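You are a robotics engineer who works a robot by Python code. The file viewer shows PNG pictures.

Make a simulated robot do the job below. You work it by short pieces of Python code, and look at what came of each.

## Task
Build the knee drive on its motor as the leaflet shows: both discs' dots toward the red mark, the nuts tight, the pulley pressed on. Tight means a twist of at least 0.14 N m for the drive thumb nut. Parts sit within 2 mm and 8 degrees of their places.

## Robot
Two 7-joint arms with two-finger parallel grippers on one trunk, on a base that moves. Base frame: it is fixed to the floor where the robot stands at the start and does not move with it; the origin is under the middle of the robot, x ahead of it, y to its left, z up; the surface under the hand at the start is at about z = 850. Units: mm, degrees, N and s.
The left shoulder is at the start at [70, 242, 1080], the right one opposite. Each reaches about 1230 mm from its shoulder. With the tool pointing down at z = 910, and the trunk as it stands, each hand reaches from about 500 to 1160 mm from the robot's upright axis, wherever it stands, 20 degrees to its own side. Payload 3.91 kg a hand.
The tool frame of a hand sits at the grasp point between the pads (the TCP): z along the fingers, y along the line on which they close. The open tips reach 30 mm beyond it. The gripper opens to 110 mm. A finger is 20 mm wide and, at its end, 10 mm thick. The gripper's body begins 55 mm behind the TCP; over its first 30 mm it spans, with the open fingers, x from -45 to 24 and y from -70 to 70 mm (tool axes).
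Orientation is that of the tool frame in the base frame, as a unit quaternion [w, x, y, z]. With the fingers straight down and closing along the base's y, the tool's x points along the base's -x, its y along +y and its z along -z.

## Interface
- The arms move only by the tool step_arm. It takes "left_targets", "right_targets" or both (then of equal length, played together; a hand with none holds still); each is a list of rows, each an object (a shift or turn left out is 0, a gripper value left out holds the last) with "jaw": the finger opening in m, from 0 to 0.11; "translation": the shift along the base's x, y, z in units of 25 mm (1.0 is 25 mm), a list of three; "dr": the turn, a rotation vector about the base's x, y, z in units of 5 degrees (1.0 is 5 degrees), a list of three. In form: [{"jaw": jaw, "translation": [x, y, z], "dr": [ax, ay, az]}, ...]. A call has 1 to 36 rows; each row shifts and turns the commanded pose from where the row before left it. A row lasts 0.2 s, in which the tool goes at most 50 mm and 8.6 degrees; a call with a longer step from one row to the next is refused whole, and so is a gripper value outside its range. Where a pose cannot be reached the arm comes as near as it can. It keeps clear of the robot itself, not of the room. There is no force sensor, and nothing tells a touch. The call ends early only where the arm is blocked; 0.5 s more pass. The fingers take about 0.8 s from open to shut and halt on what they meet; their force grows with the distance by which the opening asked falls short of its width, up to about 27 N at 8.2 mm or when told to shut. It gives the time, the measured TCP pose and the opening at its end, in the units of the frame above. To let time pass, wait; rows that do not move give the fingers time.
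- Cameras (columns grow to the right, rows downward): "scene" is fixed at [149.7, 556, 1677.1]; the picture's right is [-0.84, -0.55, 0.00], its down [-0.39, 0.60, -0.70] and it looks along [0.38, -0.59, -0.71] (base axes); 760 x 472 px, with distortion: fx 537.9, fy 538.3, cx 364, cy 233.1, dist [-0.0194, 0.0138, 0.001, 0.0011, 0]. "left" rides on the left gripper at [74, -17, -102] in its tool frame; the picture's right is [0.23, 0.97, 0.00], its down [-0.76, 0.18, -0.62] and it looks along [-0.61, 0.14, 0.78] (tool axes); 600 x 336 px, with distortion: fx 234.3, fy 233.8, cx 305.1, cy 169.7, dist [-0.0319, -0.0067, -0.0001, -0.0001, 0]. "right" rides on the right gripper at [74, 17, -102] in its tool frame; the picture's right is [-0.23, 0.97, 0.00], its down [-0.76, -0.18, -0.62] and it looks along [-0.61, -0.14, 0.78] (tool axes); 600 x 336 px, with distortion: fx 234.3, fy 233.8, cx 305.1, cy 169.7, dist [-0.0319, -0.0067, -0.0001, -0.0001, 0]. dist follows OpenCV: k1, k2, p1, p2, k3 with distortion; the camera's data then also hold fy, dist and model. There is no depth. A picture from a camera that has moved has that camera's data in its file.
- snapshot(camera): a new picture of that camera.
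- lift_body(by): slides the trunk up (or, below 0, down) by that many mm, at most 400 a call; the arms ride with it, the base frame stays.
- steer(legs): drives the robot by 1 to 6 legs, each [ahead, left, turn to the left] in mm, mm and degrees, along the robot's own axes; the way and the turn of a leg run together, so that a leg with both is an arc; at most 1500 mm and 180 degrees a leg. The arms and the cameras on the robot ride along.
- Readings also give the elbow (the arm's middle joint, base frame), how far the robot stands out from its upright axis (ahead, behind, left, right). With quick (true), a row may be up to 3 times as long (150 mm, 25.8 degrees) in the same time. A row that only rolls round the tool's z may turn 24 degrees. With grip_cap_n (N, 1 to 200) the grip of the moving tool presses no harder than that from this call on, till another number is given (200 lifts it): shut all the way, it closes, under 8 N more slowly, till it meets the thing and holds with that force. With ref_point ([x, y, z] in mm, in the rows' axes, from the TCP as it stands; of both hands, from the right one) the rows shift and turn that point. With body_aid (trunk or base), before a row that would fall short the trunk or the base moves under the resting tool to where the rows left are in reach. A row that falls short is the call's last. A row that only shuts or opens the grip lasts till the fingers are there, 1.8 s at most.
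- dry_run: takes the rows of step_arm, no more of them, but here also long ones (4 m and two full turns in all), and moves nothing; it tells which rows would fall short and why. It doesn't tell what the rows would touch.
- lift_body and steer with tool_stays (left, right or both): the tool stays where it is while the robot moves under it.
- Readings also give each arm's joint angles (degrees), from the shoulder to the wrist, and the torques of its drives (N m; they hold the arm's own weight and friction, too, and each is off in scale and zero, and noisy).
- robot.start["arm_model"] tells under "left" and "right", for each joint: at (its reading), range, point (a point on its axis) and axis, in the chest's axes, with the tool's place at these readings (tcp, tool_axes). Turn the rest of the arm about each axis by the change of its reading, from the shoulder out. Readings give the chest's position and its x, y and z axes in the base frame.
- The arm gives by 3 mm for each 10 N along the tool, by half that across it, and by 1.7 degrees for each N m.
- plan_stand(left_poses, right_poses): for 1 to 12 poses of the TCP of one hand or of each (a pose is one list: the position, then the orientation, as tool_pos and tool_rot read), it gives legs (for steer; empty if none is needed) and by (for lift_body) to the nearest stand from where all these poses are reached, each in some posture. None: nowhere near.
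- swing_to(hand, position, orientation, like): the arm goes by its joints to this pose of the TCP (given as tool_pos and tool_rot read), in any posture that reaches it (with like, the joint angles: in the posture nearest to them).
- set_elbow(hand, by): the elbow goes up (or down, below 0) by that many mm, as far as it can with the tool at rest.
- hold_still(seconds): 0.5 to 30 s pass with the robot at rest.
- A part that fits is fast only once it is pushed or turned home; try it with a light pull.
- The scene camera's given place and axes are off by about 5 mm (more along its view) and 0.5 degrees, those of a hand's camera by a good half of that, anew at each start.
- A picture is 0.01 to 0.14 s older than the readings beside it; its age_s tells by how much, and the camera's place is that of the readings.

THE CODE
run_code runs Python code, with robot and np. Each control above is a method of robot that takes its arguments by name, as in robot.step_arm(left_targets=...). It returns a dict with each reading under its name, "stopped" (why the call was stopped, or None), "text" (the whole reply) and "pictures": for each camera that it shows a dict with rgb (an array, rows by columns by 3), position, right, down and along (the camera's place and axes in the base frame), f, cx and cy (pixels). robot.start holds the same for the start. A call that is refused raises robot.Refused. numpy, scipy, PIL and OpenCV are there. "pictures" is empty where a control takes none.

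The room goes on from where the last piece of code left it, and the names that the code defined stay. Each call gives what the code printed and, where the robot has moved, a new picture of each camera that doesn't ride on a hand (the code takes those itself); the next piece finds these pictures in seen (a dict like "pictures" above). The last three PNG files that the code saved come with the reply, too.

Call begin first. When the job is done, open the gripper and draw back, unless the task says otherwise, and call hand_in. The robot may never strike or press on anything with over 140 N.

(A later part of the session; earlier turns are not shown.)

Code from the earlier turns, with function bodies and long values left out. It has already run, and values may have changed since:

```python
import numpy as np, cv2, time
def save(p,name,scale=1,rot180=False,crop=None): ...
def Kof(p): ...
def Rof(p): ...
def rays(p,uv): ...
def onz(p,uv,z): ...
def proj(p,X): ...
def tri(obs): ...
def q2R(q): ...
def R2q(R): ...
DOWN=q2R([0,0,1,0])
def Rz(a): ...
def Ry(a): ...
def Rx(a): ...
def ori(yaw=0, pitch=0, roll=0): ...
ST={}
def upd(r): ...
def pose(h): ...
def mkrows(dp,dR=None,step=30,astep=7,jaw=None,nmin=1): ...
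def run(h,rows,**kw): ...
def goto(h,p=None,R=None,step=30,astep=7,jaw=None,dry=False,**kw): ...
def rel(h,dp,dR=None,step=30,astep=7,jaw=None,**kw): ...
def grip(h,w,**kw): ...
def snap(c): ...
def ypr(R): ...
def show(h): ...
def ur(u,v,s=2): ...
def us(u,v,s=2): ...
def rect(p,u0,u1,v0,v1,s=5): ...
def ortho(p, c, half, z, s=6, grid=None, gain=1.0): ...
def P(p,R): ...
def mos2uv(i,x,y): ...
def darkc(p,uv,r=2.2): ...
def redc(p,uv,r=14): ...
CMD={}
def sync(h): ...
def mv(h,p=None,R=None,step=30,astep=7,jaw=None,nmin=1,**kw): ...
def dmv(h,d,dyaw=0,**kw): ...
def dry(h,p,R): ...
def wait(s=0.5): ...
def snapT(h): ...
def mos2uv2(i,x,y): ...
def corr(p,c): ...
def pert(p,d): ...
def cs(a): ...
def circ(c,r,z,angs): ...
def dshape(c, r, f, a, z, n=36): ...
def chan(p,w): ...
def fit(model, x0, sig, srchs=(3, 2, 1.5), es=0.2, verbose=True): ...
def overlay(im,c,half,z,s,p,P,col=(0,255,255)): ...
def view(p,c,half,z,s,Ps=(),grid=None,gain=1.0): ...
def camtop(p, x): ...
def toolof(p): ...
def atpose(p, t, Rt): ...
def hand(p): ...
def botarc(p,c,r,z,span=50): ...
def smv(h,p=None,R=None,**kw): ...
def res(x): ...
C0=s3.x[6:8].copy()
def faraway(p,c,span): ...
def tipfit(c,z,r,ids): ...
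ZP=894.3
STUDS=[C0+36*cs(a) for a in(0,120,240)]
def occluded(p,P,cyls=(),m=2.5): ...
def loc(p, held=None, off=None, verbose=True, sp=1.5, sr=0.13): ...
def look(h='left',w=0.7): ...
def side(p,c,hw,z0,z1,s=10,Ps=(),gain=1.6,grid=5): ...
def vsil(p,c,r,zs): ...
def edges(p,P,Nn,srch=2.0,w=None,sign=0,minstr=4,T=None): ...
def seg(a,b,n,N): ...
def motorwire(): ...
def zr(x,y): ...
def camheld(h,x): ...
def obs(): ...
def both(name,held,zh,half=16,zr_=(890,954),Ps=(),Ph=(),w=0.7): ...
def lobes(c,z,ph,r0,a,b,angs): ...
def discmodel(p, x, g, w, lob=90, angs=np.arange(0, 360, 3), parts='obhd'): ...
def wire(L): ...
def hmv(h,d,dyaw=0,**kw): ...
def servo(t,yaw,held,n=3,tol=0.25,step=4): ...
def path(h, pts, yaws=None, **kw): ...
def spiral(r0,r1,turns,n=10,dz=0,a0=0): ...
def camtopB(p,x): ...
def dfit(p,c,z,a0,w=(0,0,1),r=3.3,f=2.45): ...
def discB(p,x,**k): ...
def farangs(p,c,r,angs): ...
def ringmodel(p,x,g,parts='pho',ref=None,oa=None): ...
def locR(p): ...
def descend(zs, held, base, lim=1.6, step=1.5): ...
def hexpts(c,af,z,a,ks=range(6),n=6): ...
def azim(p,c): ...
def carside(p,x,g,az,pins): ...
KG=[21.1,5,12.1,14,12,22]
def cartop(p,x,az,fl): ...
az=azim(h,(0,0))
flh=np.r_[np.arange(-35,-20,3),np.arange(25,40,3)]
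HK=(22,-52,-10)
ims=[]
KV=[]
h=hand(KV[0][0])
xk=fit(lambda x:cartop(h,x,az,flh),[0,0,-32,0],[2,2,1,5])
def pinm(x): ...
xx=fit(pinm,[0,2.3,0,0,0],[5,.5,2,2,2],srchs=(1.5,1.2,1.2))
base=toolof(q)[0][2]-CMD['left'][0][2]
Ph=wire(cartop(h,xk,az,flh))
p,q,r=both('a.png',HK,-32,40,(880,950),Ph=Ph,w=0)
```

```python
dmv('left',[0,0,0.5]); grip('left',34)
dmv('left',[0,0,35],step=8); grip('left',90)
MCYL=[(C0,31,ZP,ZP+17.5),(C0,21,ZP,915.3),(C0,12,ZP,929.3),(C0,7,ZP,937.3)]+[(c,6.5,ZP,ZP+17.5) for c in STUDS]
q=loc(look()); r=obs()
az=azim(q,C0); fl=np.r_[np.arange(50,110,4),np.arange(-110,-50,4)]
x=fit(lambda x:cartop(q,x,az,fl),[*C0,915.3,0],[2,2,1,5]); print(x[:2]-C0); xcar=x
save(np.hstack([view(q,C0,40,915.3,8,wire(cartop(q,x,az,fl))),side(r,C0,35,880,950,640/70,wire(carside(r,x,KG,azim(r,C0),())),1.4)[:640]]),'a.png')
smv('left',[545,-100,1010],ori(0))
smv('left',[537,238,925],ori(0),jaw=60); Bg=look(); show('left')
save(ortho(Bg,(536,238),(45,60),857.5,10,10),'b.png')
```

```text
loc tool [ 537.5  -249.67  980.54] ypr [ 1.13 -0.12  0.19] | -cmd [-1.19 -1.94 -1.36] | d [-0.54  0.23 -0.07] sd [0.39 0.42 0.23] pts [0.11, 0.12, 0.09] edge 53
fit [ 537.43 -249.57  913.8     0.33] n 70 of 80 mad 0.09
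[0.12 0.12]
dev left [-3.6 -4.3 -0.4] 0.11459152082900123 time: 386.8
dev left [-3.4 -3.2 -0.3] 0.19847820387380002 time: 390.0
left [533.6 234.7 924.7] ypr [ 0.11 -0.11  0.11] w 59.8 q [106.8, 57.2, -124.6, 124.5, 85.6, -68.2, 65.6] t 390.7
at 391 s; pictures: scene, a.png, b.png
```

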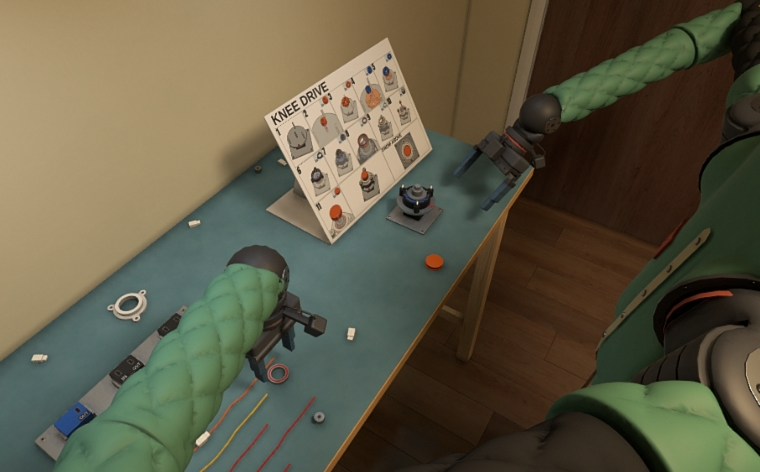

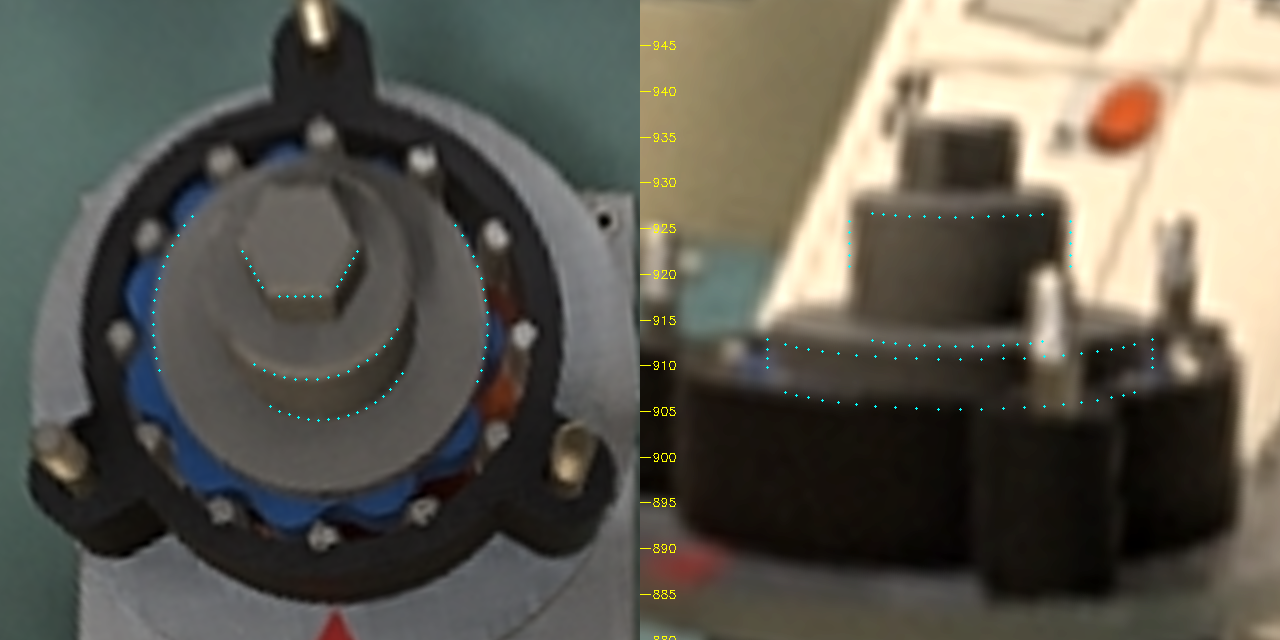

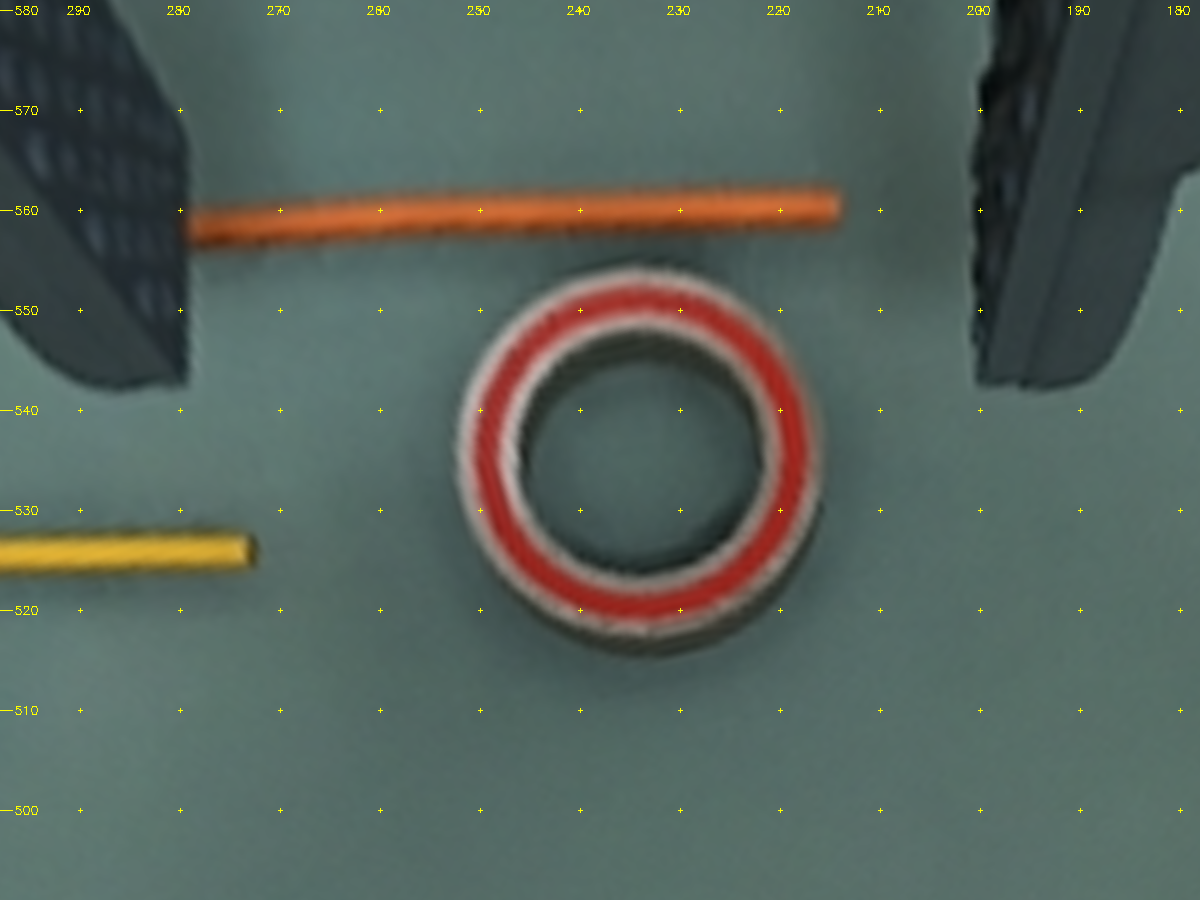

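```python
CMD['left']=(CMD['left'][0]+[-1.2,-2.1,-1.0],CMD['left'][1])
def bear(p,x,g,ao=np.arange(0,360,5),ai=np.arange(0,360,5)):
    return [(p,*circ(x[:2],g[0],x[2],ao),dict(w=(1,-1,0),sign=-1)),(p,*circ(x[:2],g[1],x[2],ai),dict(w=(1,-1,0),sign=1))]
x=fit(lambda x:bear(Bg,x[:3],x[3:]),[535.9,234,857.5,17,14],[2,2,.001,1,1]); BG=list(x[3:])
t=toolof(Bg)[0]
dmv('left',[x[0]-t[0],x[1]-t[1],-25],step=10,jaw=46); 
for dz in (-10,-5):
    dmv('left',[0,0,dz],step=4)
    p=look(); h=hand(p); t=toolof(p)[0]; print(t,pose('left')[0],CMD['left'][0])
    x=fit(lambda x:bear(h,x,BG),[0,0,857.5-t[2]],[2,2,3])
save(view(h,(0,0),(32,45),x[2],12,wire(bear(h,x,BG)),10,1.3),'a.png')
```

```text
fit [535.57 233.92 857.5   16.65  14.03] n 144 of 144 mad 0.08
[535.75 235.04 889.2 ] [535.6 233.9 890.5] [536.21 235.11 889.  ]
fit [ -0.81   0.71 -31.38] n 144 of 144 mad 0.1
[536.22 235.27 884.65] [535.5 233.  885.4] [536.21 235.11 884.  ]
fit [ -0.12   0.32 -26.49] n 144 of 144 mad 0.1
at 395 s; pictures: scene, a.png
```

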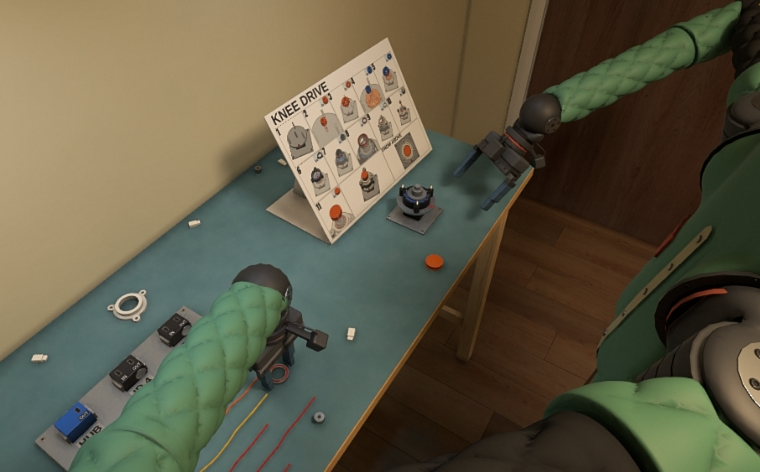

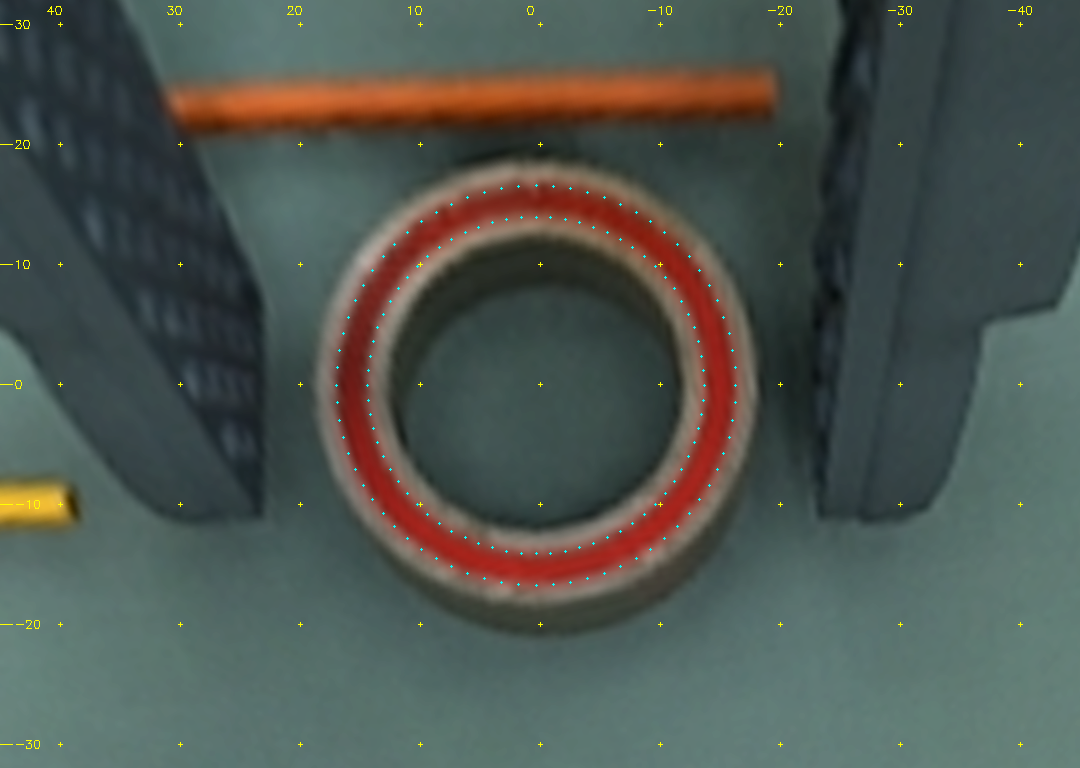

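```python
hmv('left',[0,0,-2.3])
grip('left',40); grip('left',0); print(ST['left_width'])
dmv('left',[0,0,8],step=4); dmv('left',[0,0,110])
smv('left',[545,-100,1005],ori(0))
smv('left',[537.5,-249.9,1005],ori(0))
smv('left',[537.5,-249.9,978],ori(0),step=10)
HB=(19,-32,-24)
p=look(); h=hand(p); ao=np.r_[np.arange(-50,60,5),np.arange(120,240,5)]
xb_=fit(lambda x:bear(h,x,BG,ao,ao),[0,0.2,-24.6],[2,2,.5])
q=servo([C0[0]+.1-xb_[0],C0[1]+.05-xb_[1],963],0,HB,n=3,tol=0.3,step=3)
t,Rt=toolof(q); c=t+(Rt*DOWN.inv()).apply(xb_)
Ph=wire(bear(h,xb_,BG,ao,ao))
p,q,r=both('a.png',HB,xb_[2],30,(900,950),Ph=Ph,Ps=[np.r_[circ(c,18.5,c[2],np.arange(0,360,6))[0],circ(c,18.5,c[2]-7,np.arange(0,360,6))[0]]],w=0)
```

```text
35.5
fit [  0.04   0.16 -23.47] n 92 of 92 mad 0.1
loc tool [ 536.61 -249.45  977.06] ypr [ 0.1   0.03 -0.21] | -cmd [-0.89  0.45 -0.94] | d [0.39 0.09 0.18] sd [0.39 0.44 0.32] pts [0.07, 0.1, 0.16] edge 20
loc tool [ 538.61 -250.38  963.46] ypr [ 0.16  0.04 -0.12] | -cmd [ 0.34 -0.14 -0.48] | d [0.89 0.61 0.44] sd [0.35 0.39 0.3 ] pts [0.1, 0.08, 0.16] edge 21
loc tool [ 537.38 -250.24  962.87] ypr [ 0.12  0.01 -0.15] | -cmd [ 0.35 -0.58 -0.61] | d [0.8  0.26 0.6 ] sd [0.39 0.36 0.3 ] pts [0.14, 0.06, 0.14] edge 19
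loc tool [ 537.48 -249.58  963.14] ypr [ 0.12 -0.01 -0.16] | -cmd [ 0.45 -0.36 -0.47] | d [ 0.13 -0.65 -0.6 ] sd [0.35 0.4  0.29] pts [0.03, 0.06, 0.16] edge 22
loc tool [ 537.46 -249.6   963.19] ypr [ 0.11 -0.01 -0.15] | -cmd [ 0.43 -0.39 -0.42] | d [ 0.1  -0.68 -0.56] sd [0.35 0.4  0.29] pts [0.05, 0.06, 0.13] edge 22
at 410 s; pictures: scene, a.png
```

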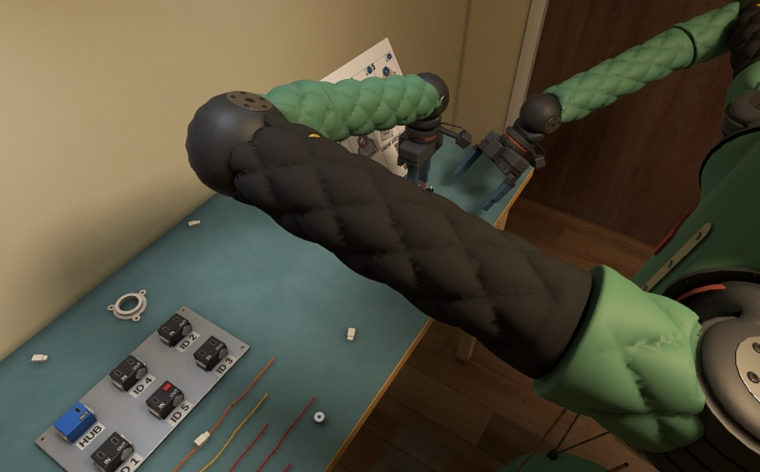

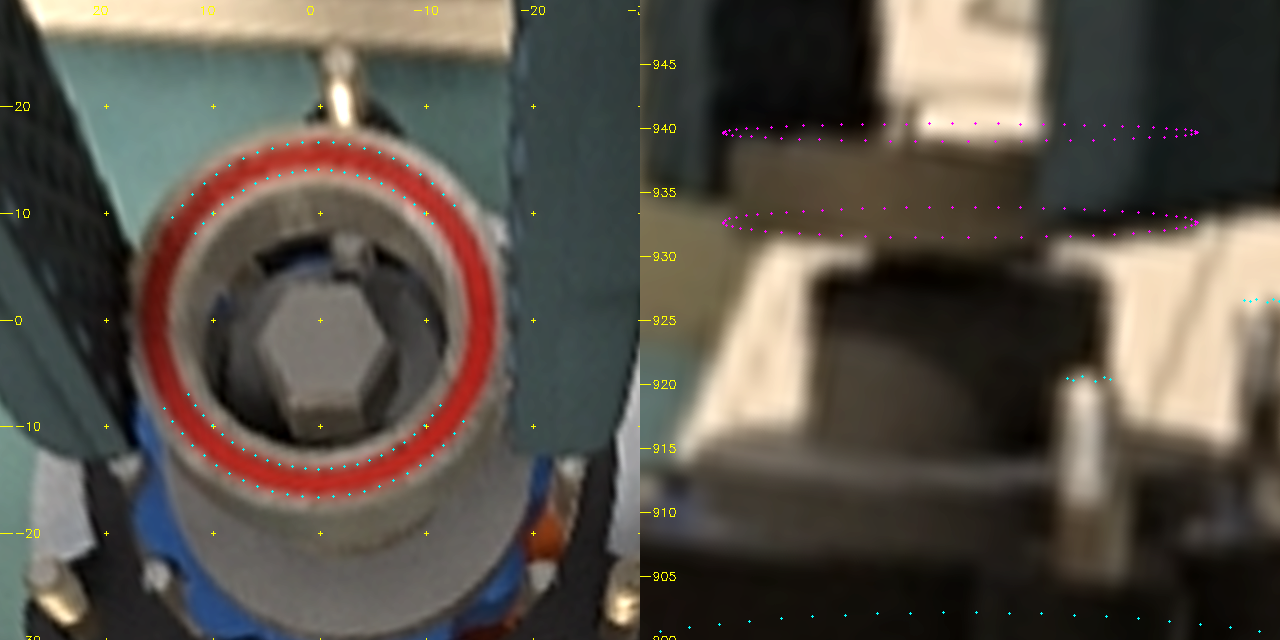

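```python
dmv('left',[-0.55,-0.15,0])
ok,q=descend([958,954,950,947,945.2],HB,-0.6)
p,q,r=both('a.png',HB,xb_[2],30,(900,950),Ph=Ph,w=0)
```

```text
loc tool [ 536.74 -249.62  958.28] ypr [ 0.12  0.01 -0.2 ] | -cmd [ 0.26 -0.26 -0.32] | d [-0.15  0.18  0.72] sd [0.38 0.34 0.28] pts [0.13, 0.03, 0.11] edge 20
loc tool [ 536.22 -250.08  953.97] ypr [ 0.15  0.02 -0.24] | -cmd [-0.26 -0.71 -0.63] | d [-0.27  0.84 -0.09] sd [0.34 0.36 0.27] pts [0.06, 0.09, 0.14] edge 17
loc tool [ 537.19 -249.66  949.93] ypr [ 0.13 -0.02 -0.21] | -cmd [ 0.72 -0.3  -0.67] | d [ 0.26 -0.57  0.91] sd [0.37 0.38 0.29] pts [0.09, 0.04, 0.17] edge 15
loc tool [ 536.86 -249.64  947.2 ] ypr [ 0.12 -0.01 -0.21] | -cmd [ 0.39 -0.27 -0.4 ] | d [ 0.11  0.37 -0.14] sd [0.33 0.37 0.27] pts [0.06, 0.08, 0.18] edge 15
loc tool [ 536.47 -250.01  946.86] ypr [ 0.1   0.03 -0.19] | -cmd [-0.01 -0.64  1.06] | d [-0.66 -0.02  0.27] sd [0.35 0.33 0.27] pts [0.11, 0.1, 0.11] edge 14
blocked at 946.8625087820399 give 1.662508782039822
loc tool [ 536.47 -249.99  946.85] ypr [ 0.11  0.04 -0.19] | -cmd [-0.   -0.63  1.05] | d [-0.66 -0.01  0.26] sd [0.34 0.33 0.27] pts [0.09, 0.11, 0.12] edge 14
at 419 s; pictures: scene, a.png
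```

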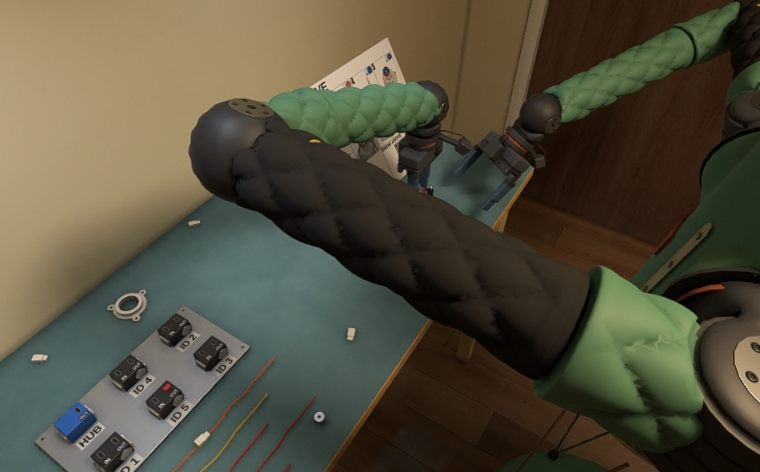

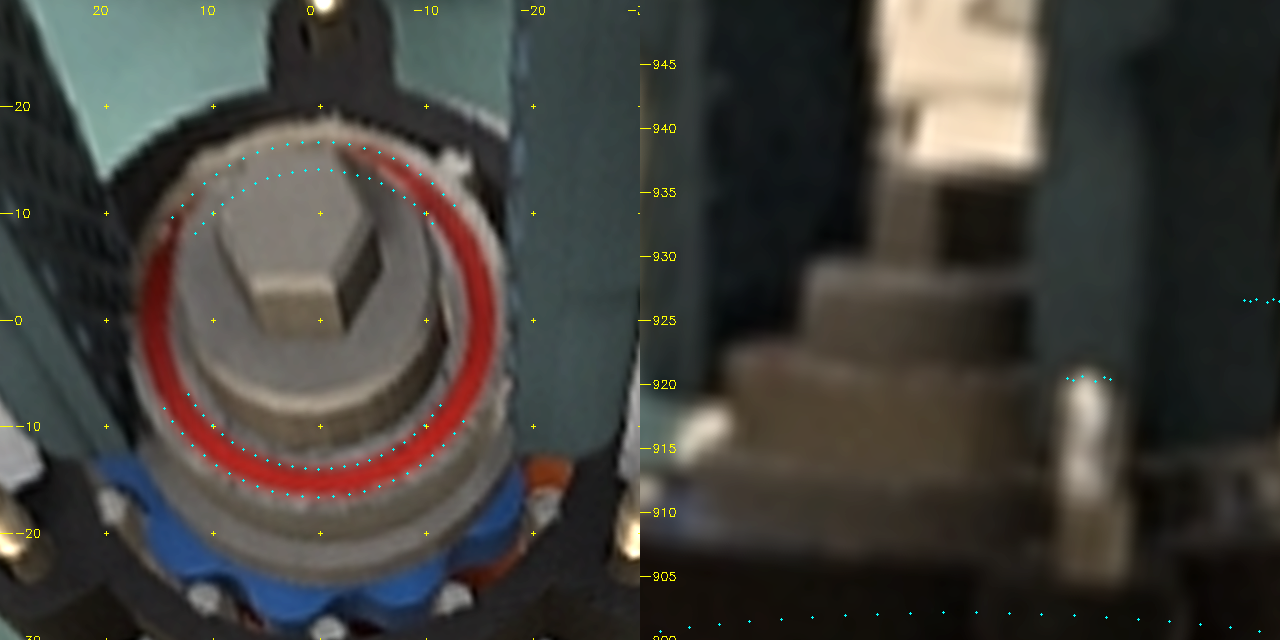

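```python
dmv('left',[0.3,0,1.0]); grip('left',46)
dmv('left',[0,0,35],step=8); grip('left',90)
q=loc(look()); r=obs()
x=fit(lambda x:bear(q,x,BG,np.arange(70,290,5),np.arange(80,280,5)),[*C0,922.4],[2,2,.3]); print(x[:2]-C0)
save(np.hstack([view(q,C0,40,922.4,8,wire(bear(q,x,BG))),side(r,C0,35,880,950,640/70,[],1.4)[:640]]),'a.png')
smv('left',[545,-100,1010],ori(0))
smv('left',[640,200,1020],ori(0))
smv('left',[866,278,945],ori(0)); P1=look(); show('left')
smv('left',[830,278,925],ori(-13,35)); P2=look(); show('left')
save(np.hstack([ortho(P1,(868,278),50,862,7,10),side(P2,(868,278),50,810,910,7)]),'b.png')
```

```text
loc tool [ 537.5  -249.91  980.63] ypr [ 0.15 -0.21  0.06] | -cmd [ 0.73 -0.55 -1.17] | d [ 0.12 -0.5  -0.31] sd [0.43 0.4  0.24] pts [0.02, 0.01, 0.22] edge 53
fit [ 537.37 -249.51  922.55] n 84 of 84 mad 0.1
[0.06 0.18]
left [864.4 276.3 943.6] ypr [ 0.23 -0.11  0.11] w 90.3 q [97.3, 38.2, -113.8, 74.3, 101.0, -72.8, 33.4] t 430.1
left [829.9 277.8 925.9] ypr [-12.65  35.04  -0.34] w 90.3 q [97.1, 50.9, -116.5, 96.5, 64.9, -40.6, 47.9] t 432.4
at 432 s; pictures: scene, a.png, b.png
```

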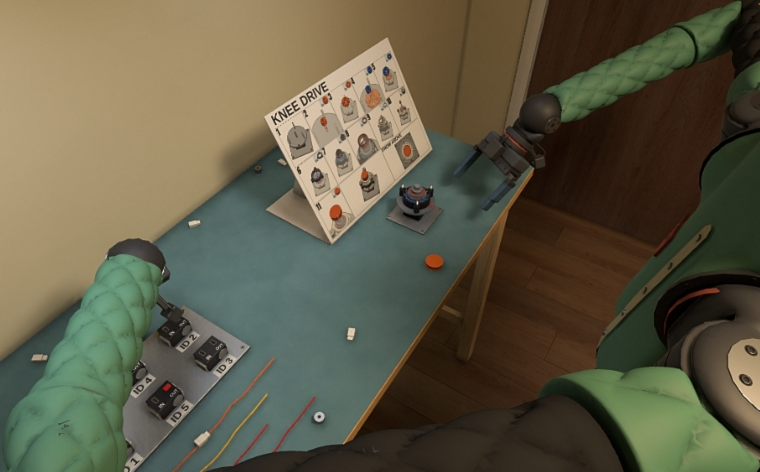

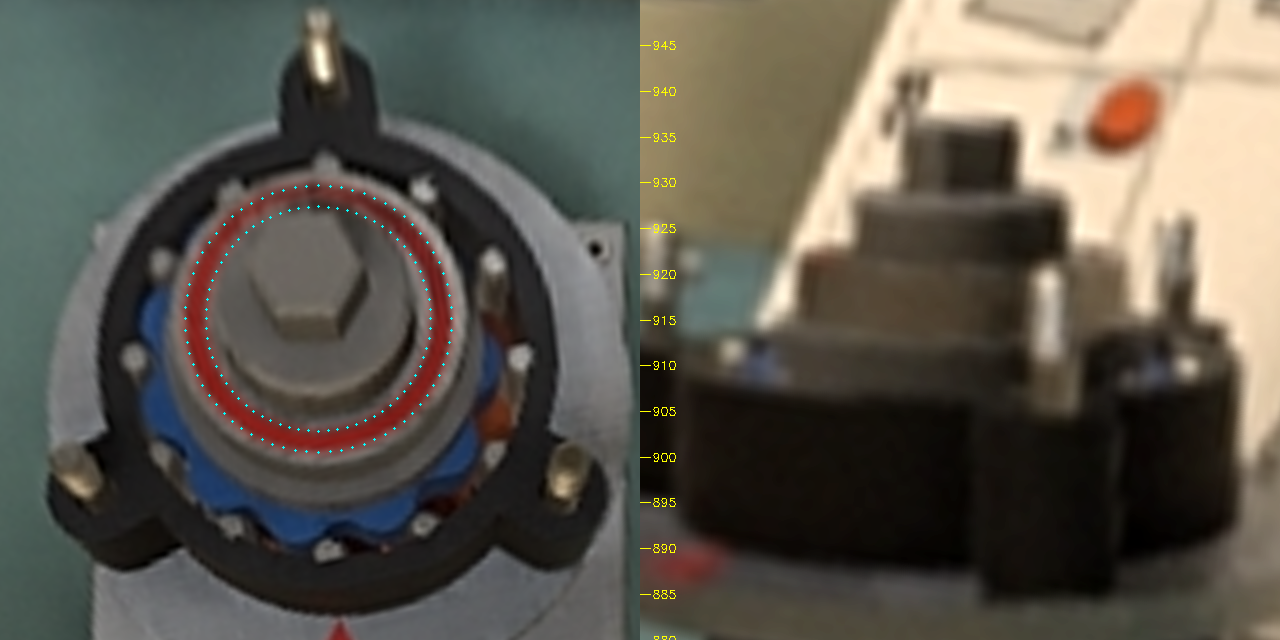

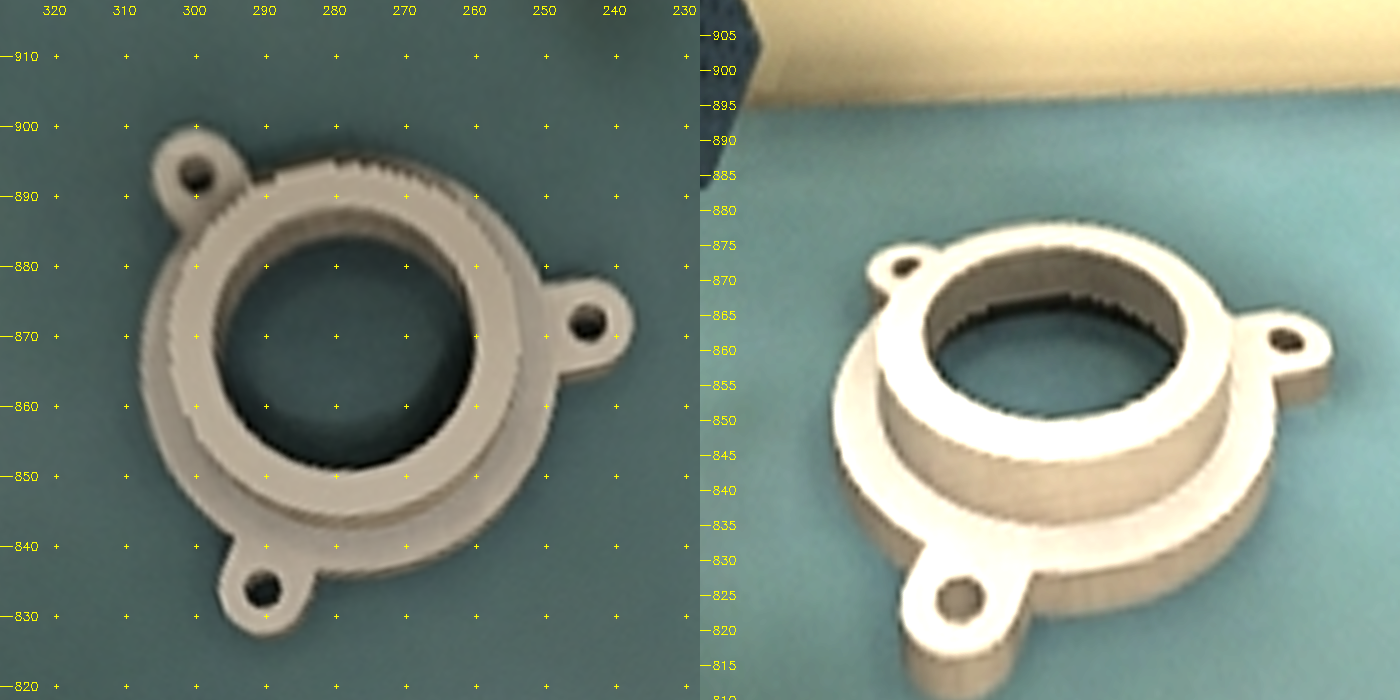

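```python
def capmodel(p,x,g,fa=None,parts='ihf'):
    # x: cx,cy,z top, ear angle ; g: inner r, boss h, hole r, flange r
    c=np.array(x[:2]); z=x[2]; a=x[3]; W=(.33,.33,.33); L=[]
    if 'i' in parts: L.append((p,*circ(c,g[0],z,np.arange(0,360,5)),dict(w=W,sign=1)))
    if 'h' in parts:
        for k in range(3): L.append((p,*circ(c+36*cs(a+120*k),g[2],z-g[1],np.arange(0,360,24)),dict(w=W,sign=1)))
    if 'f' in parts and fa is not None: L.append((p,*circ(c,g[3],z-g[1],fa),dict(w=W,sign=-1)))
    return L
PG=[18.7,8,2.75,31]; c0=[868.5,278.2,863.5,38.8]
for p in (P1,P2):
    fa=np.r_[np.arange(65,100,4),np.arange(-135,-100,4)]
    x=fit(lambda x:capmodel(p,x[:4],x[4:],fa),c0+PG,[3,3,3,5,1,2,1,1],srchs=(4,3,2,1.5))
    if p is P1: xp1=x
save(view(P2,x,45,x[2],9,wire(capmodel(P2,x[:4],x[4:],fa))),'a.png')
smv('left',[860,278,945],ori(10,0),jaw=62)
smv('left',[xp1[0],xp1[1],915],ori(xp1[3],0))
p=look(); h=hand(p); t=toolof(p)[0]; print(t,pose('left')[0],CMD['left'][0])
x=fit(lambda x:capmodel(h,x[:4],x[4:]),[0,0,863.5-t[2],0]+list(xp1[4:]),[3,3,3,5,1,2,1,1],srchs=(4,3,2,1.5))
save(view(h,(0,0),(48,50),x[2],9,wire(capmodel(h,x[:4],x[4:])),10),'b.png')
```

```text
fit [869.05 278.69 863.14  39.22  18.71   8.15   2.74  31.01] n 135 of 135 mad 0.09
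fit [868.   277.41 863.8   39.28  18.67   7.96   2.66  30.9 ] n 135 of 135 mad 0.1
[868.74 280.32 913.92] [868.9 278.7 914.9] [869.05 278.69 915.  ]
fit [ -0.34  -2.03 -50.8    0.05  18.76   8.06   2.76  31.01] n 117 of 117 mad 0.09
at 436 s; pictures: scene, a.png, b.png
```

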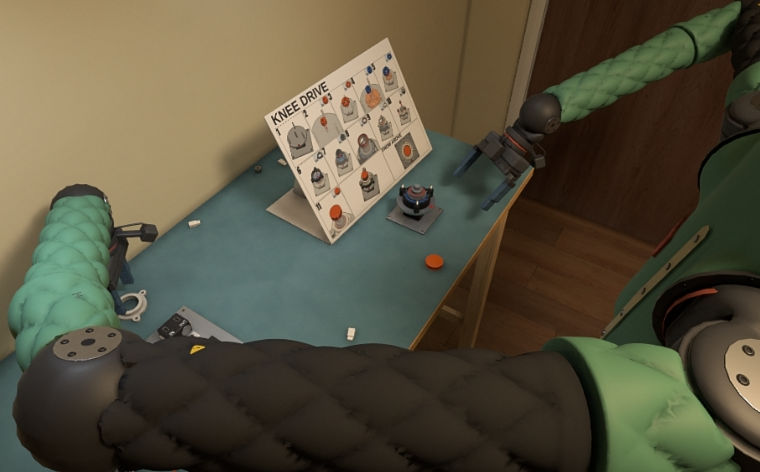

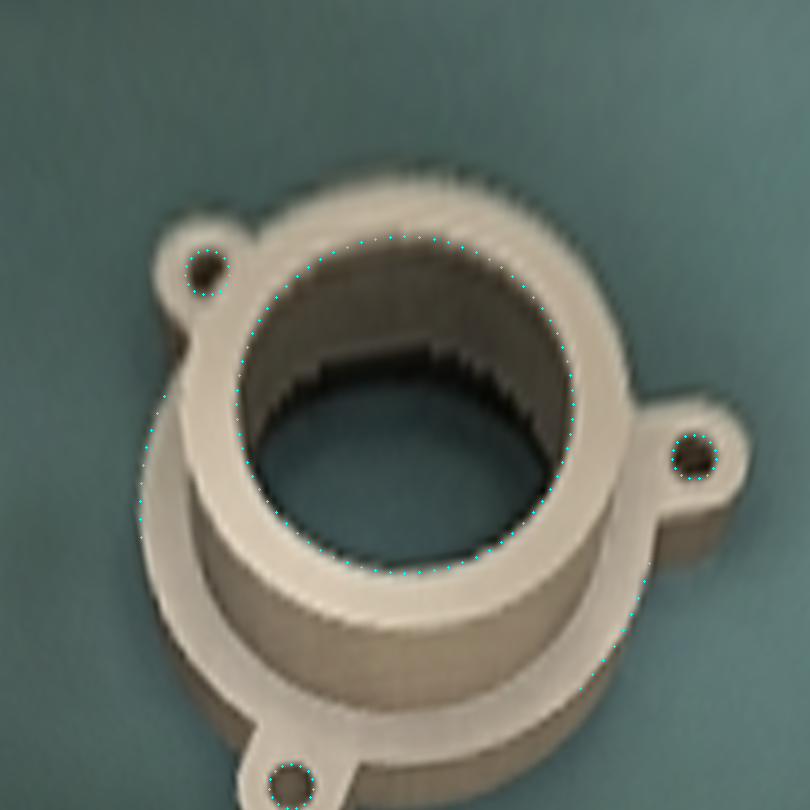

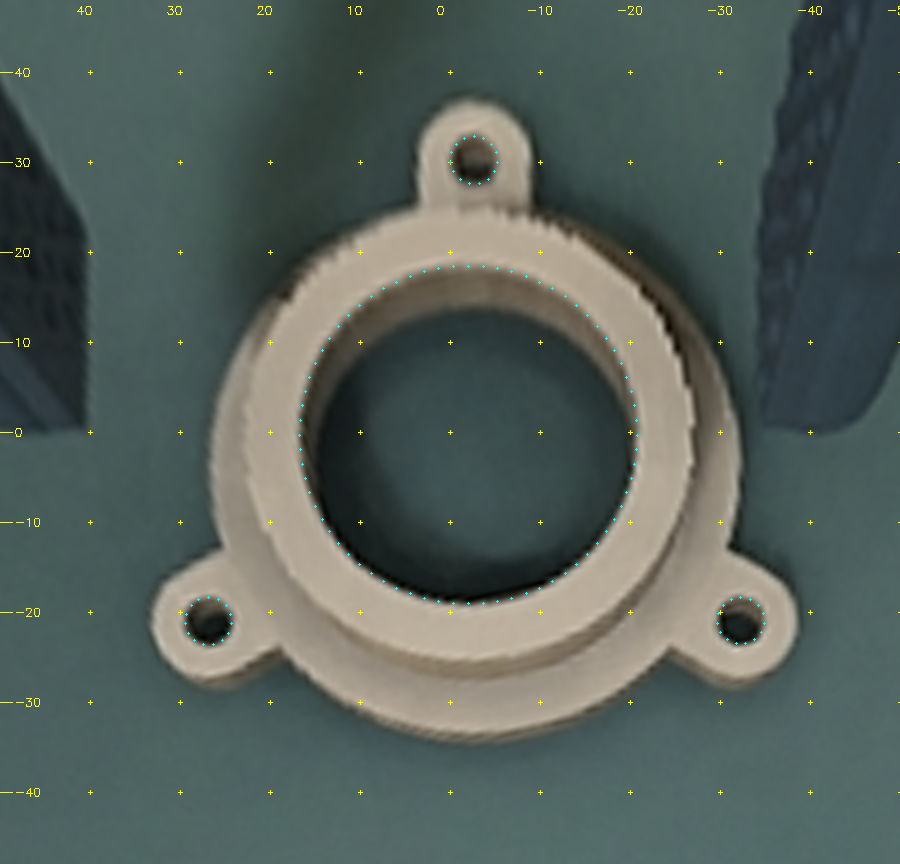

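```python
PG=[18.72,8.05,2.75,31]
hmv('left',[-0.3,-2.2,-23],step=6)
h=hand(look()); x=fit(lambda x:capmodel(h,x,PG),[0,0,-27.8,0],[3,3,3,5])
hmv('left',[x[0],x[1]-0.2,x[2]+23.7],step=2)
h=hand(look()); x=fit(lambda x:capmodel(h,x,PG),[0,0,-23.7,0],[3,3,3,5])
grip('left',53); grip('left',0); print(ST['left_width'])
dmv('left',[0,0,8],step=4); dmv('left',[-10,0,120])
smv('left',[620,180,1020],ori(10))
smv('left',[545,-100,1010],ori(0))
smv('left',[537.5,-249.9,1005],ori(0))
smv('left',[537.5,-249.9,978],ori(0),step=10)
HP=(34,-37,-24)
p=look(); h=hand(p)
def capheld(h,x):
    L=capmodel(h,x,PG,np.r_[np.arange(145,216,4)])
    return [(a,b,c,dict()) for a,b,c,o in L]
xh=fit(lambda x:capheld(h,x),[0,0.2,-23.7,0],[2,2,1,3],srchs=(2,1.5,1))
q=loc(p,HP)
save(view(h,(-5,0),(55,55),xh[2],9,wire(capheld(h,xh)),10,1.0),'a.png')
```

```text
fit [  0.05   0.64 -27.73   0.  ] n 117 of 117 mad 0.09
fit [  0.78   0.58 -24.07   0.02] n 117 of 117 mad 0.1
49.1
fit [  0.34   0.23 -23.57   0.01] n 129 of 135 mad 0.09
loc tool [ 536.97 -249.87  977.24] ypr [ 0.23  0.08 -0.11] | -cmd [-0.53  0.03 -0.76] | d [ 1.69 -0.57  0.66] sd [0.4  0.41 0.42] pts [0.08, 0.02, 0.06] edge 6
at 452 s; pictures: scene, a.png
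```

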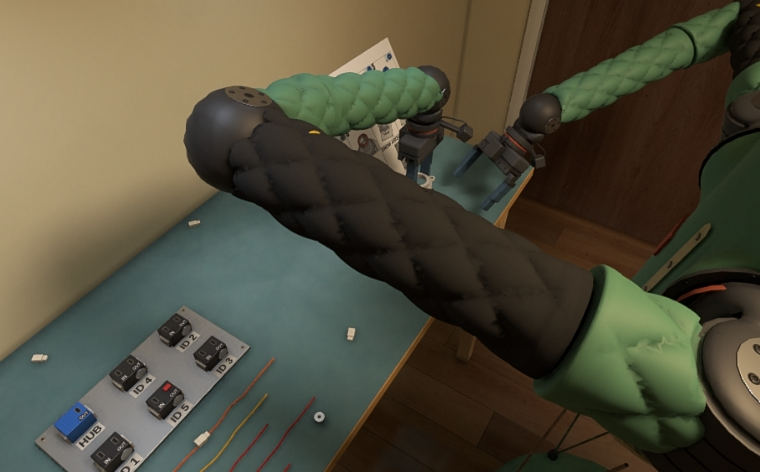

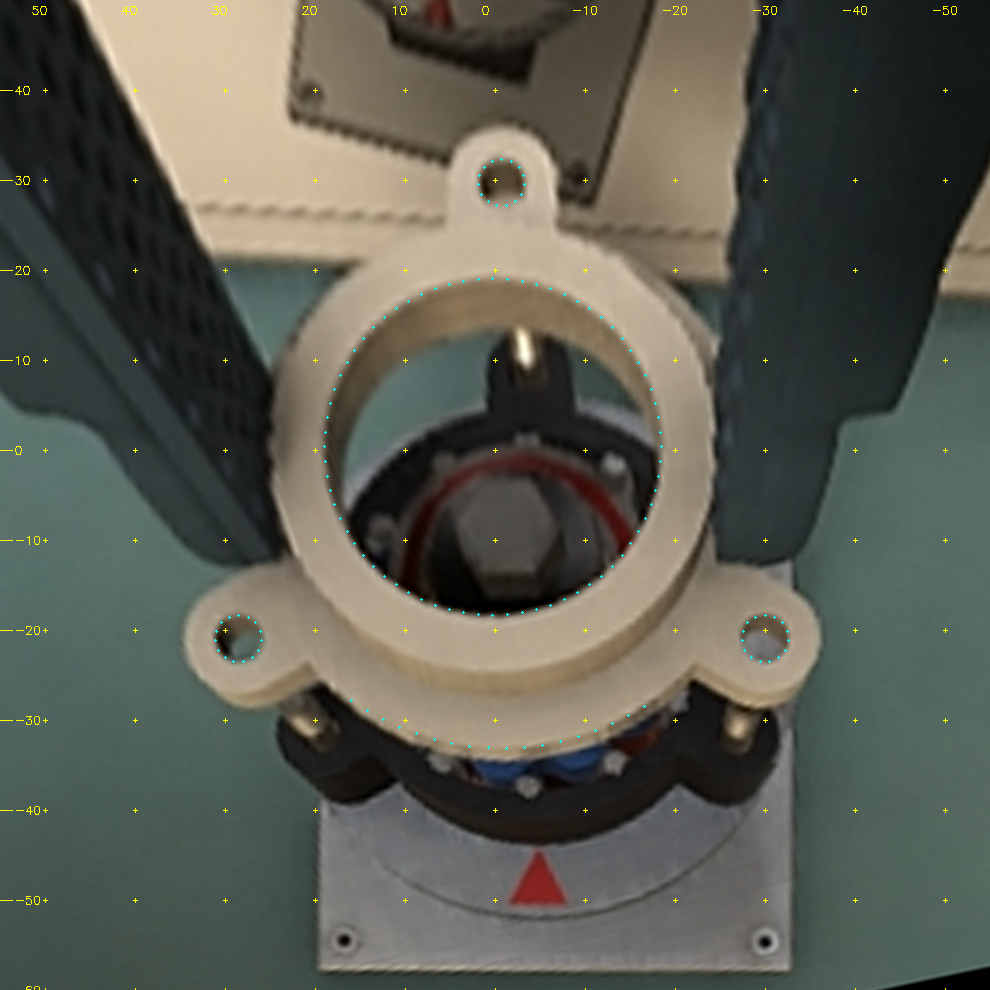

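```python
q=servo([536.9,-249.9,963],0.05,HP,n=2,tol=0.35,step=3)
base=toolof(q)[0][2]-CMD['left'][0][2]; print(base)
ok,q=descend([958.5,955,952,949,946.6],HP,base)
Ph=wire(capheld(h,xh))
p,q,r=both('a.png',HP,xh[2],45,(880,950),Ph=Ph,w=0)
```

```text
loc tool [ 536.99 -249.79  977.23] ypr [ 0.23  0.08 -0.14] | -cmd [-0.51  0.11 -0.77] | d [ 1.61 -0.45  0.67] sd [0.41 0.42 0.43] pts [0.09, 0.03, 0.09] edge 5
loc tool [ 537.22 -250.46  963.22] ypr [-0.27 -0.03  0.  ] | -cmd [-0.2  -0.45 -0.54] | d [-0.61  0.87 -0.14] sd [0.45 0.4  0.4 ] pts [0.09, 0.05, 0.23] edge 9
loc tool [ 537.25 -249.72  962.69] ypr [ 0.23 -0.1   0.01] | -cmd [ 0.15 -0.28 -0.85] | d [0.7  0.67 0.82] sd [0.38 0.41 0.47] pts [0.08, 0.06, 0.23] edge 8
-0.8503413951297034
loc tool [ 536.96 -249.57  959.32] ypr [ 0.18 -0.06  0.01] | -cmd [-0.14 -0.13 -0.03] | d [-0.29 -0.04 -0.42] sd [0.41 0.37 0.37] pts [0.12, 0.08, 0.15] edge 9
loc tool [ 536.68 -249.86  955.55] ypr [ 0.17 -0.13 -0.  ] | -cmd [-0.42 -0.41 -0.3 ] | d [ 0.37 -0.28  0.22] sd [0.34 0.33 0.33] pts [0.06, 0.07, 0.1] edge 9
loc tool [ 536.79 -250.18  952.5 ] ypr [ 0.26 -0.09  0.03] | -cmd [-0.31 -0.73 -0.35] | d [ 0.13 -0.08  0.41] sd [0.33 0.33 0.34] pts [0.08, 0.08, 0.06] edge 8
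loc tool [ 537.21 -249.73  949.7 ] ypr [ 0.18 -0.03 -0.03] | -cmd [ 0.11 -0.28 -0.15] | d [ 0.61 -0.82  1.24] sd [0.36 0.33 0.34] pts [0.15, 0.07, 0.08] edge 9
loc tool [ 537.01 -249.9   948.45] ypr [ 0.19 -0.12  0.06] | -cmd [-0.08 -0.45  1.  ] | d [-0.51 -0.25  0.39] sd [0.34 0.33 0.31] pts [0.09, 0.06, 0.07] edge 9
blocked at 948.4475405489757 give 1.847540548975644
loc tool [ 536.98 -249.89  948.53] ypr [ 0.19 -0.12  0.05] | -cmd [-0.12 -0.45  1.08] | d [-0.55 -0.24  0.46] sd [0.34 0.34 0.33] pts [0.1, 0.09, 0.07] edge 8
at 464 s; pictures: scene, a.png
```

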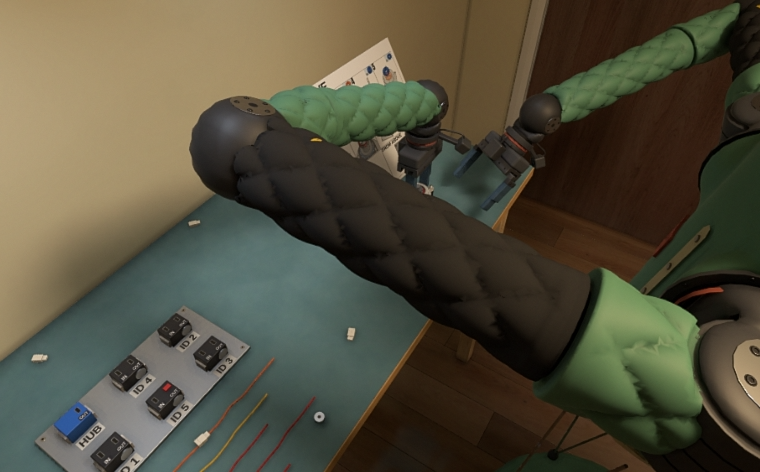

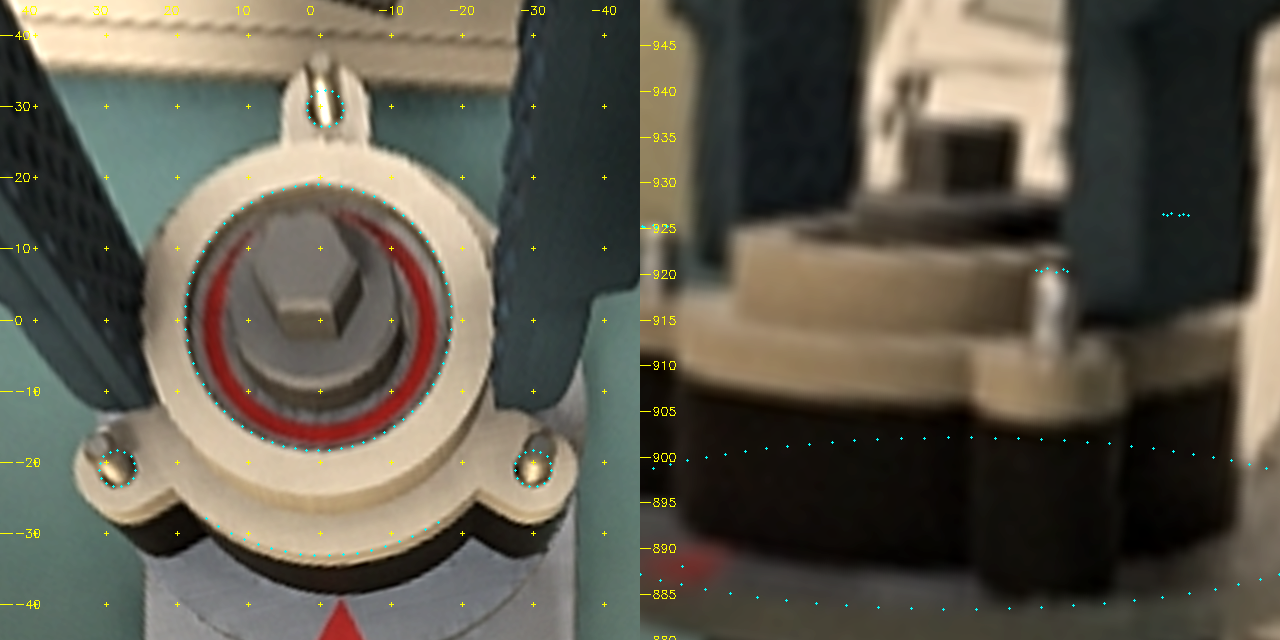

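```python
dmv('left',[0,0,1.2]); grip('left',58)
dmv('left',[0,0,35],step=8); grip('left',100)
MCYL=[(C0,31,ZP,916.8),(C0,25,ZP,924.8),(C0,12,ZP,929.3),(C0,7,ZP,937.3)]+[(c,6.5,ZP,916.8) for c in STUDS]
q=loc(look()); r=obs()
x=fit(lambda x:capmodel(q,x,PG,np.r_[np.arange(145,216,4),np.arange(50,100,4),np.arange(-100,-50,4)],'f'),[*C0,924.6,0],[2,2,2,.01]); print(x[:2]-C0)
save(np.hstack([view(q,C0,45,916.8,640/90,wire(capmodel(q,x,PG))),side(r,C0,45,875,965,640/90,[],1.4)]),'a.png')
smv('left',[520,-100,1010],ori(0))
smv('left',[440,260,990],ori(0))
smv('left',[430,264,925],ori(0),jaw=60); N1=look(); show('left')
smv('left',[445,264,920],ori(0,-25)); N2=look()
smv('left',[440,270,960],ori(-40,10))
smv('left',[432,300,905],ori(-100,42),jaw=90); N3=look(); show('left')
cn=(428,264)
save(np.hstack([ortho(N1,cn,20,862,12,5),ortho(N2,cn,20,862,12,5),side(N3,cn,20,836,876,12,gain=1.3)]),'b.png')
```

```text
loc tool [ 536.64 -249.59  983.05] ypr [ 0.27 -0.07 -0.19] | -cmd [-0.45 -0.14 -0.6 ] | d [-0.16  0.09 -0.31] sd [0.4  0.39 0.25] pts [0.07, 0.12, 0.11] edge 33
fit [ 536.12 -249.81  925.61    0.  ] n 44 of 44 mad 0.29
[-1.19 -0.12]
left [428.1 263.2 925.7] ypr [ 0.11  0.11 -0.11] w 59.7 q [104.6, 68.2, -123.8, 136.8, 78.5, -72.0, 69.1] t 474.7
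left [431.6 300.3 904.6] ypr [-100.12   42.27    0.09] w 89.8 q [94.4, 82.1, -118.7, 125.4, 119.7, -51.3, -77.0] t 482.6
at 483 s; pictures: scene, a.png, b.png
```

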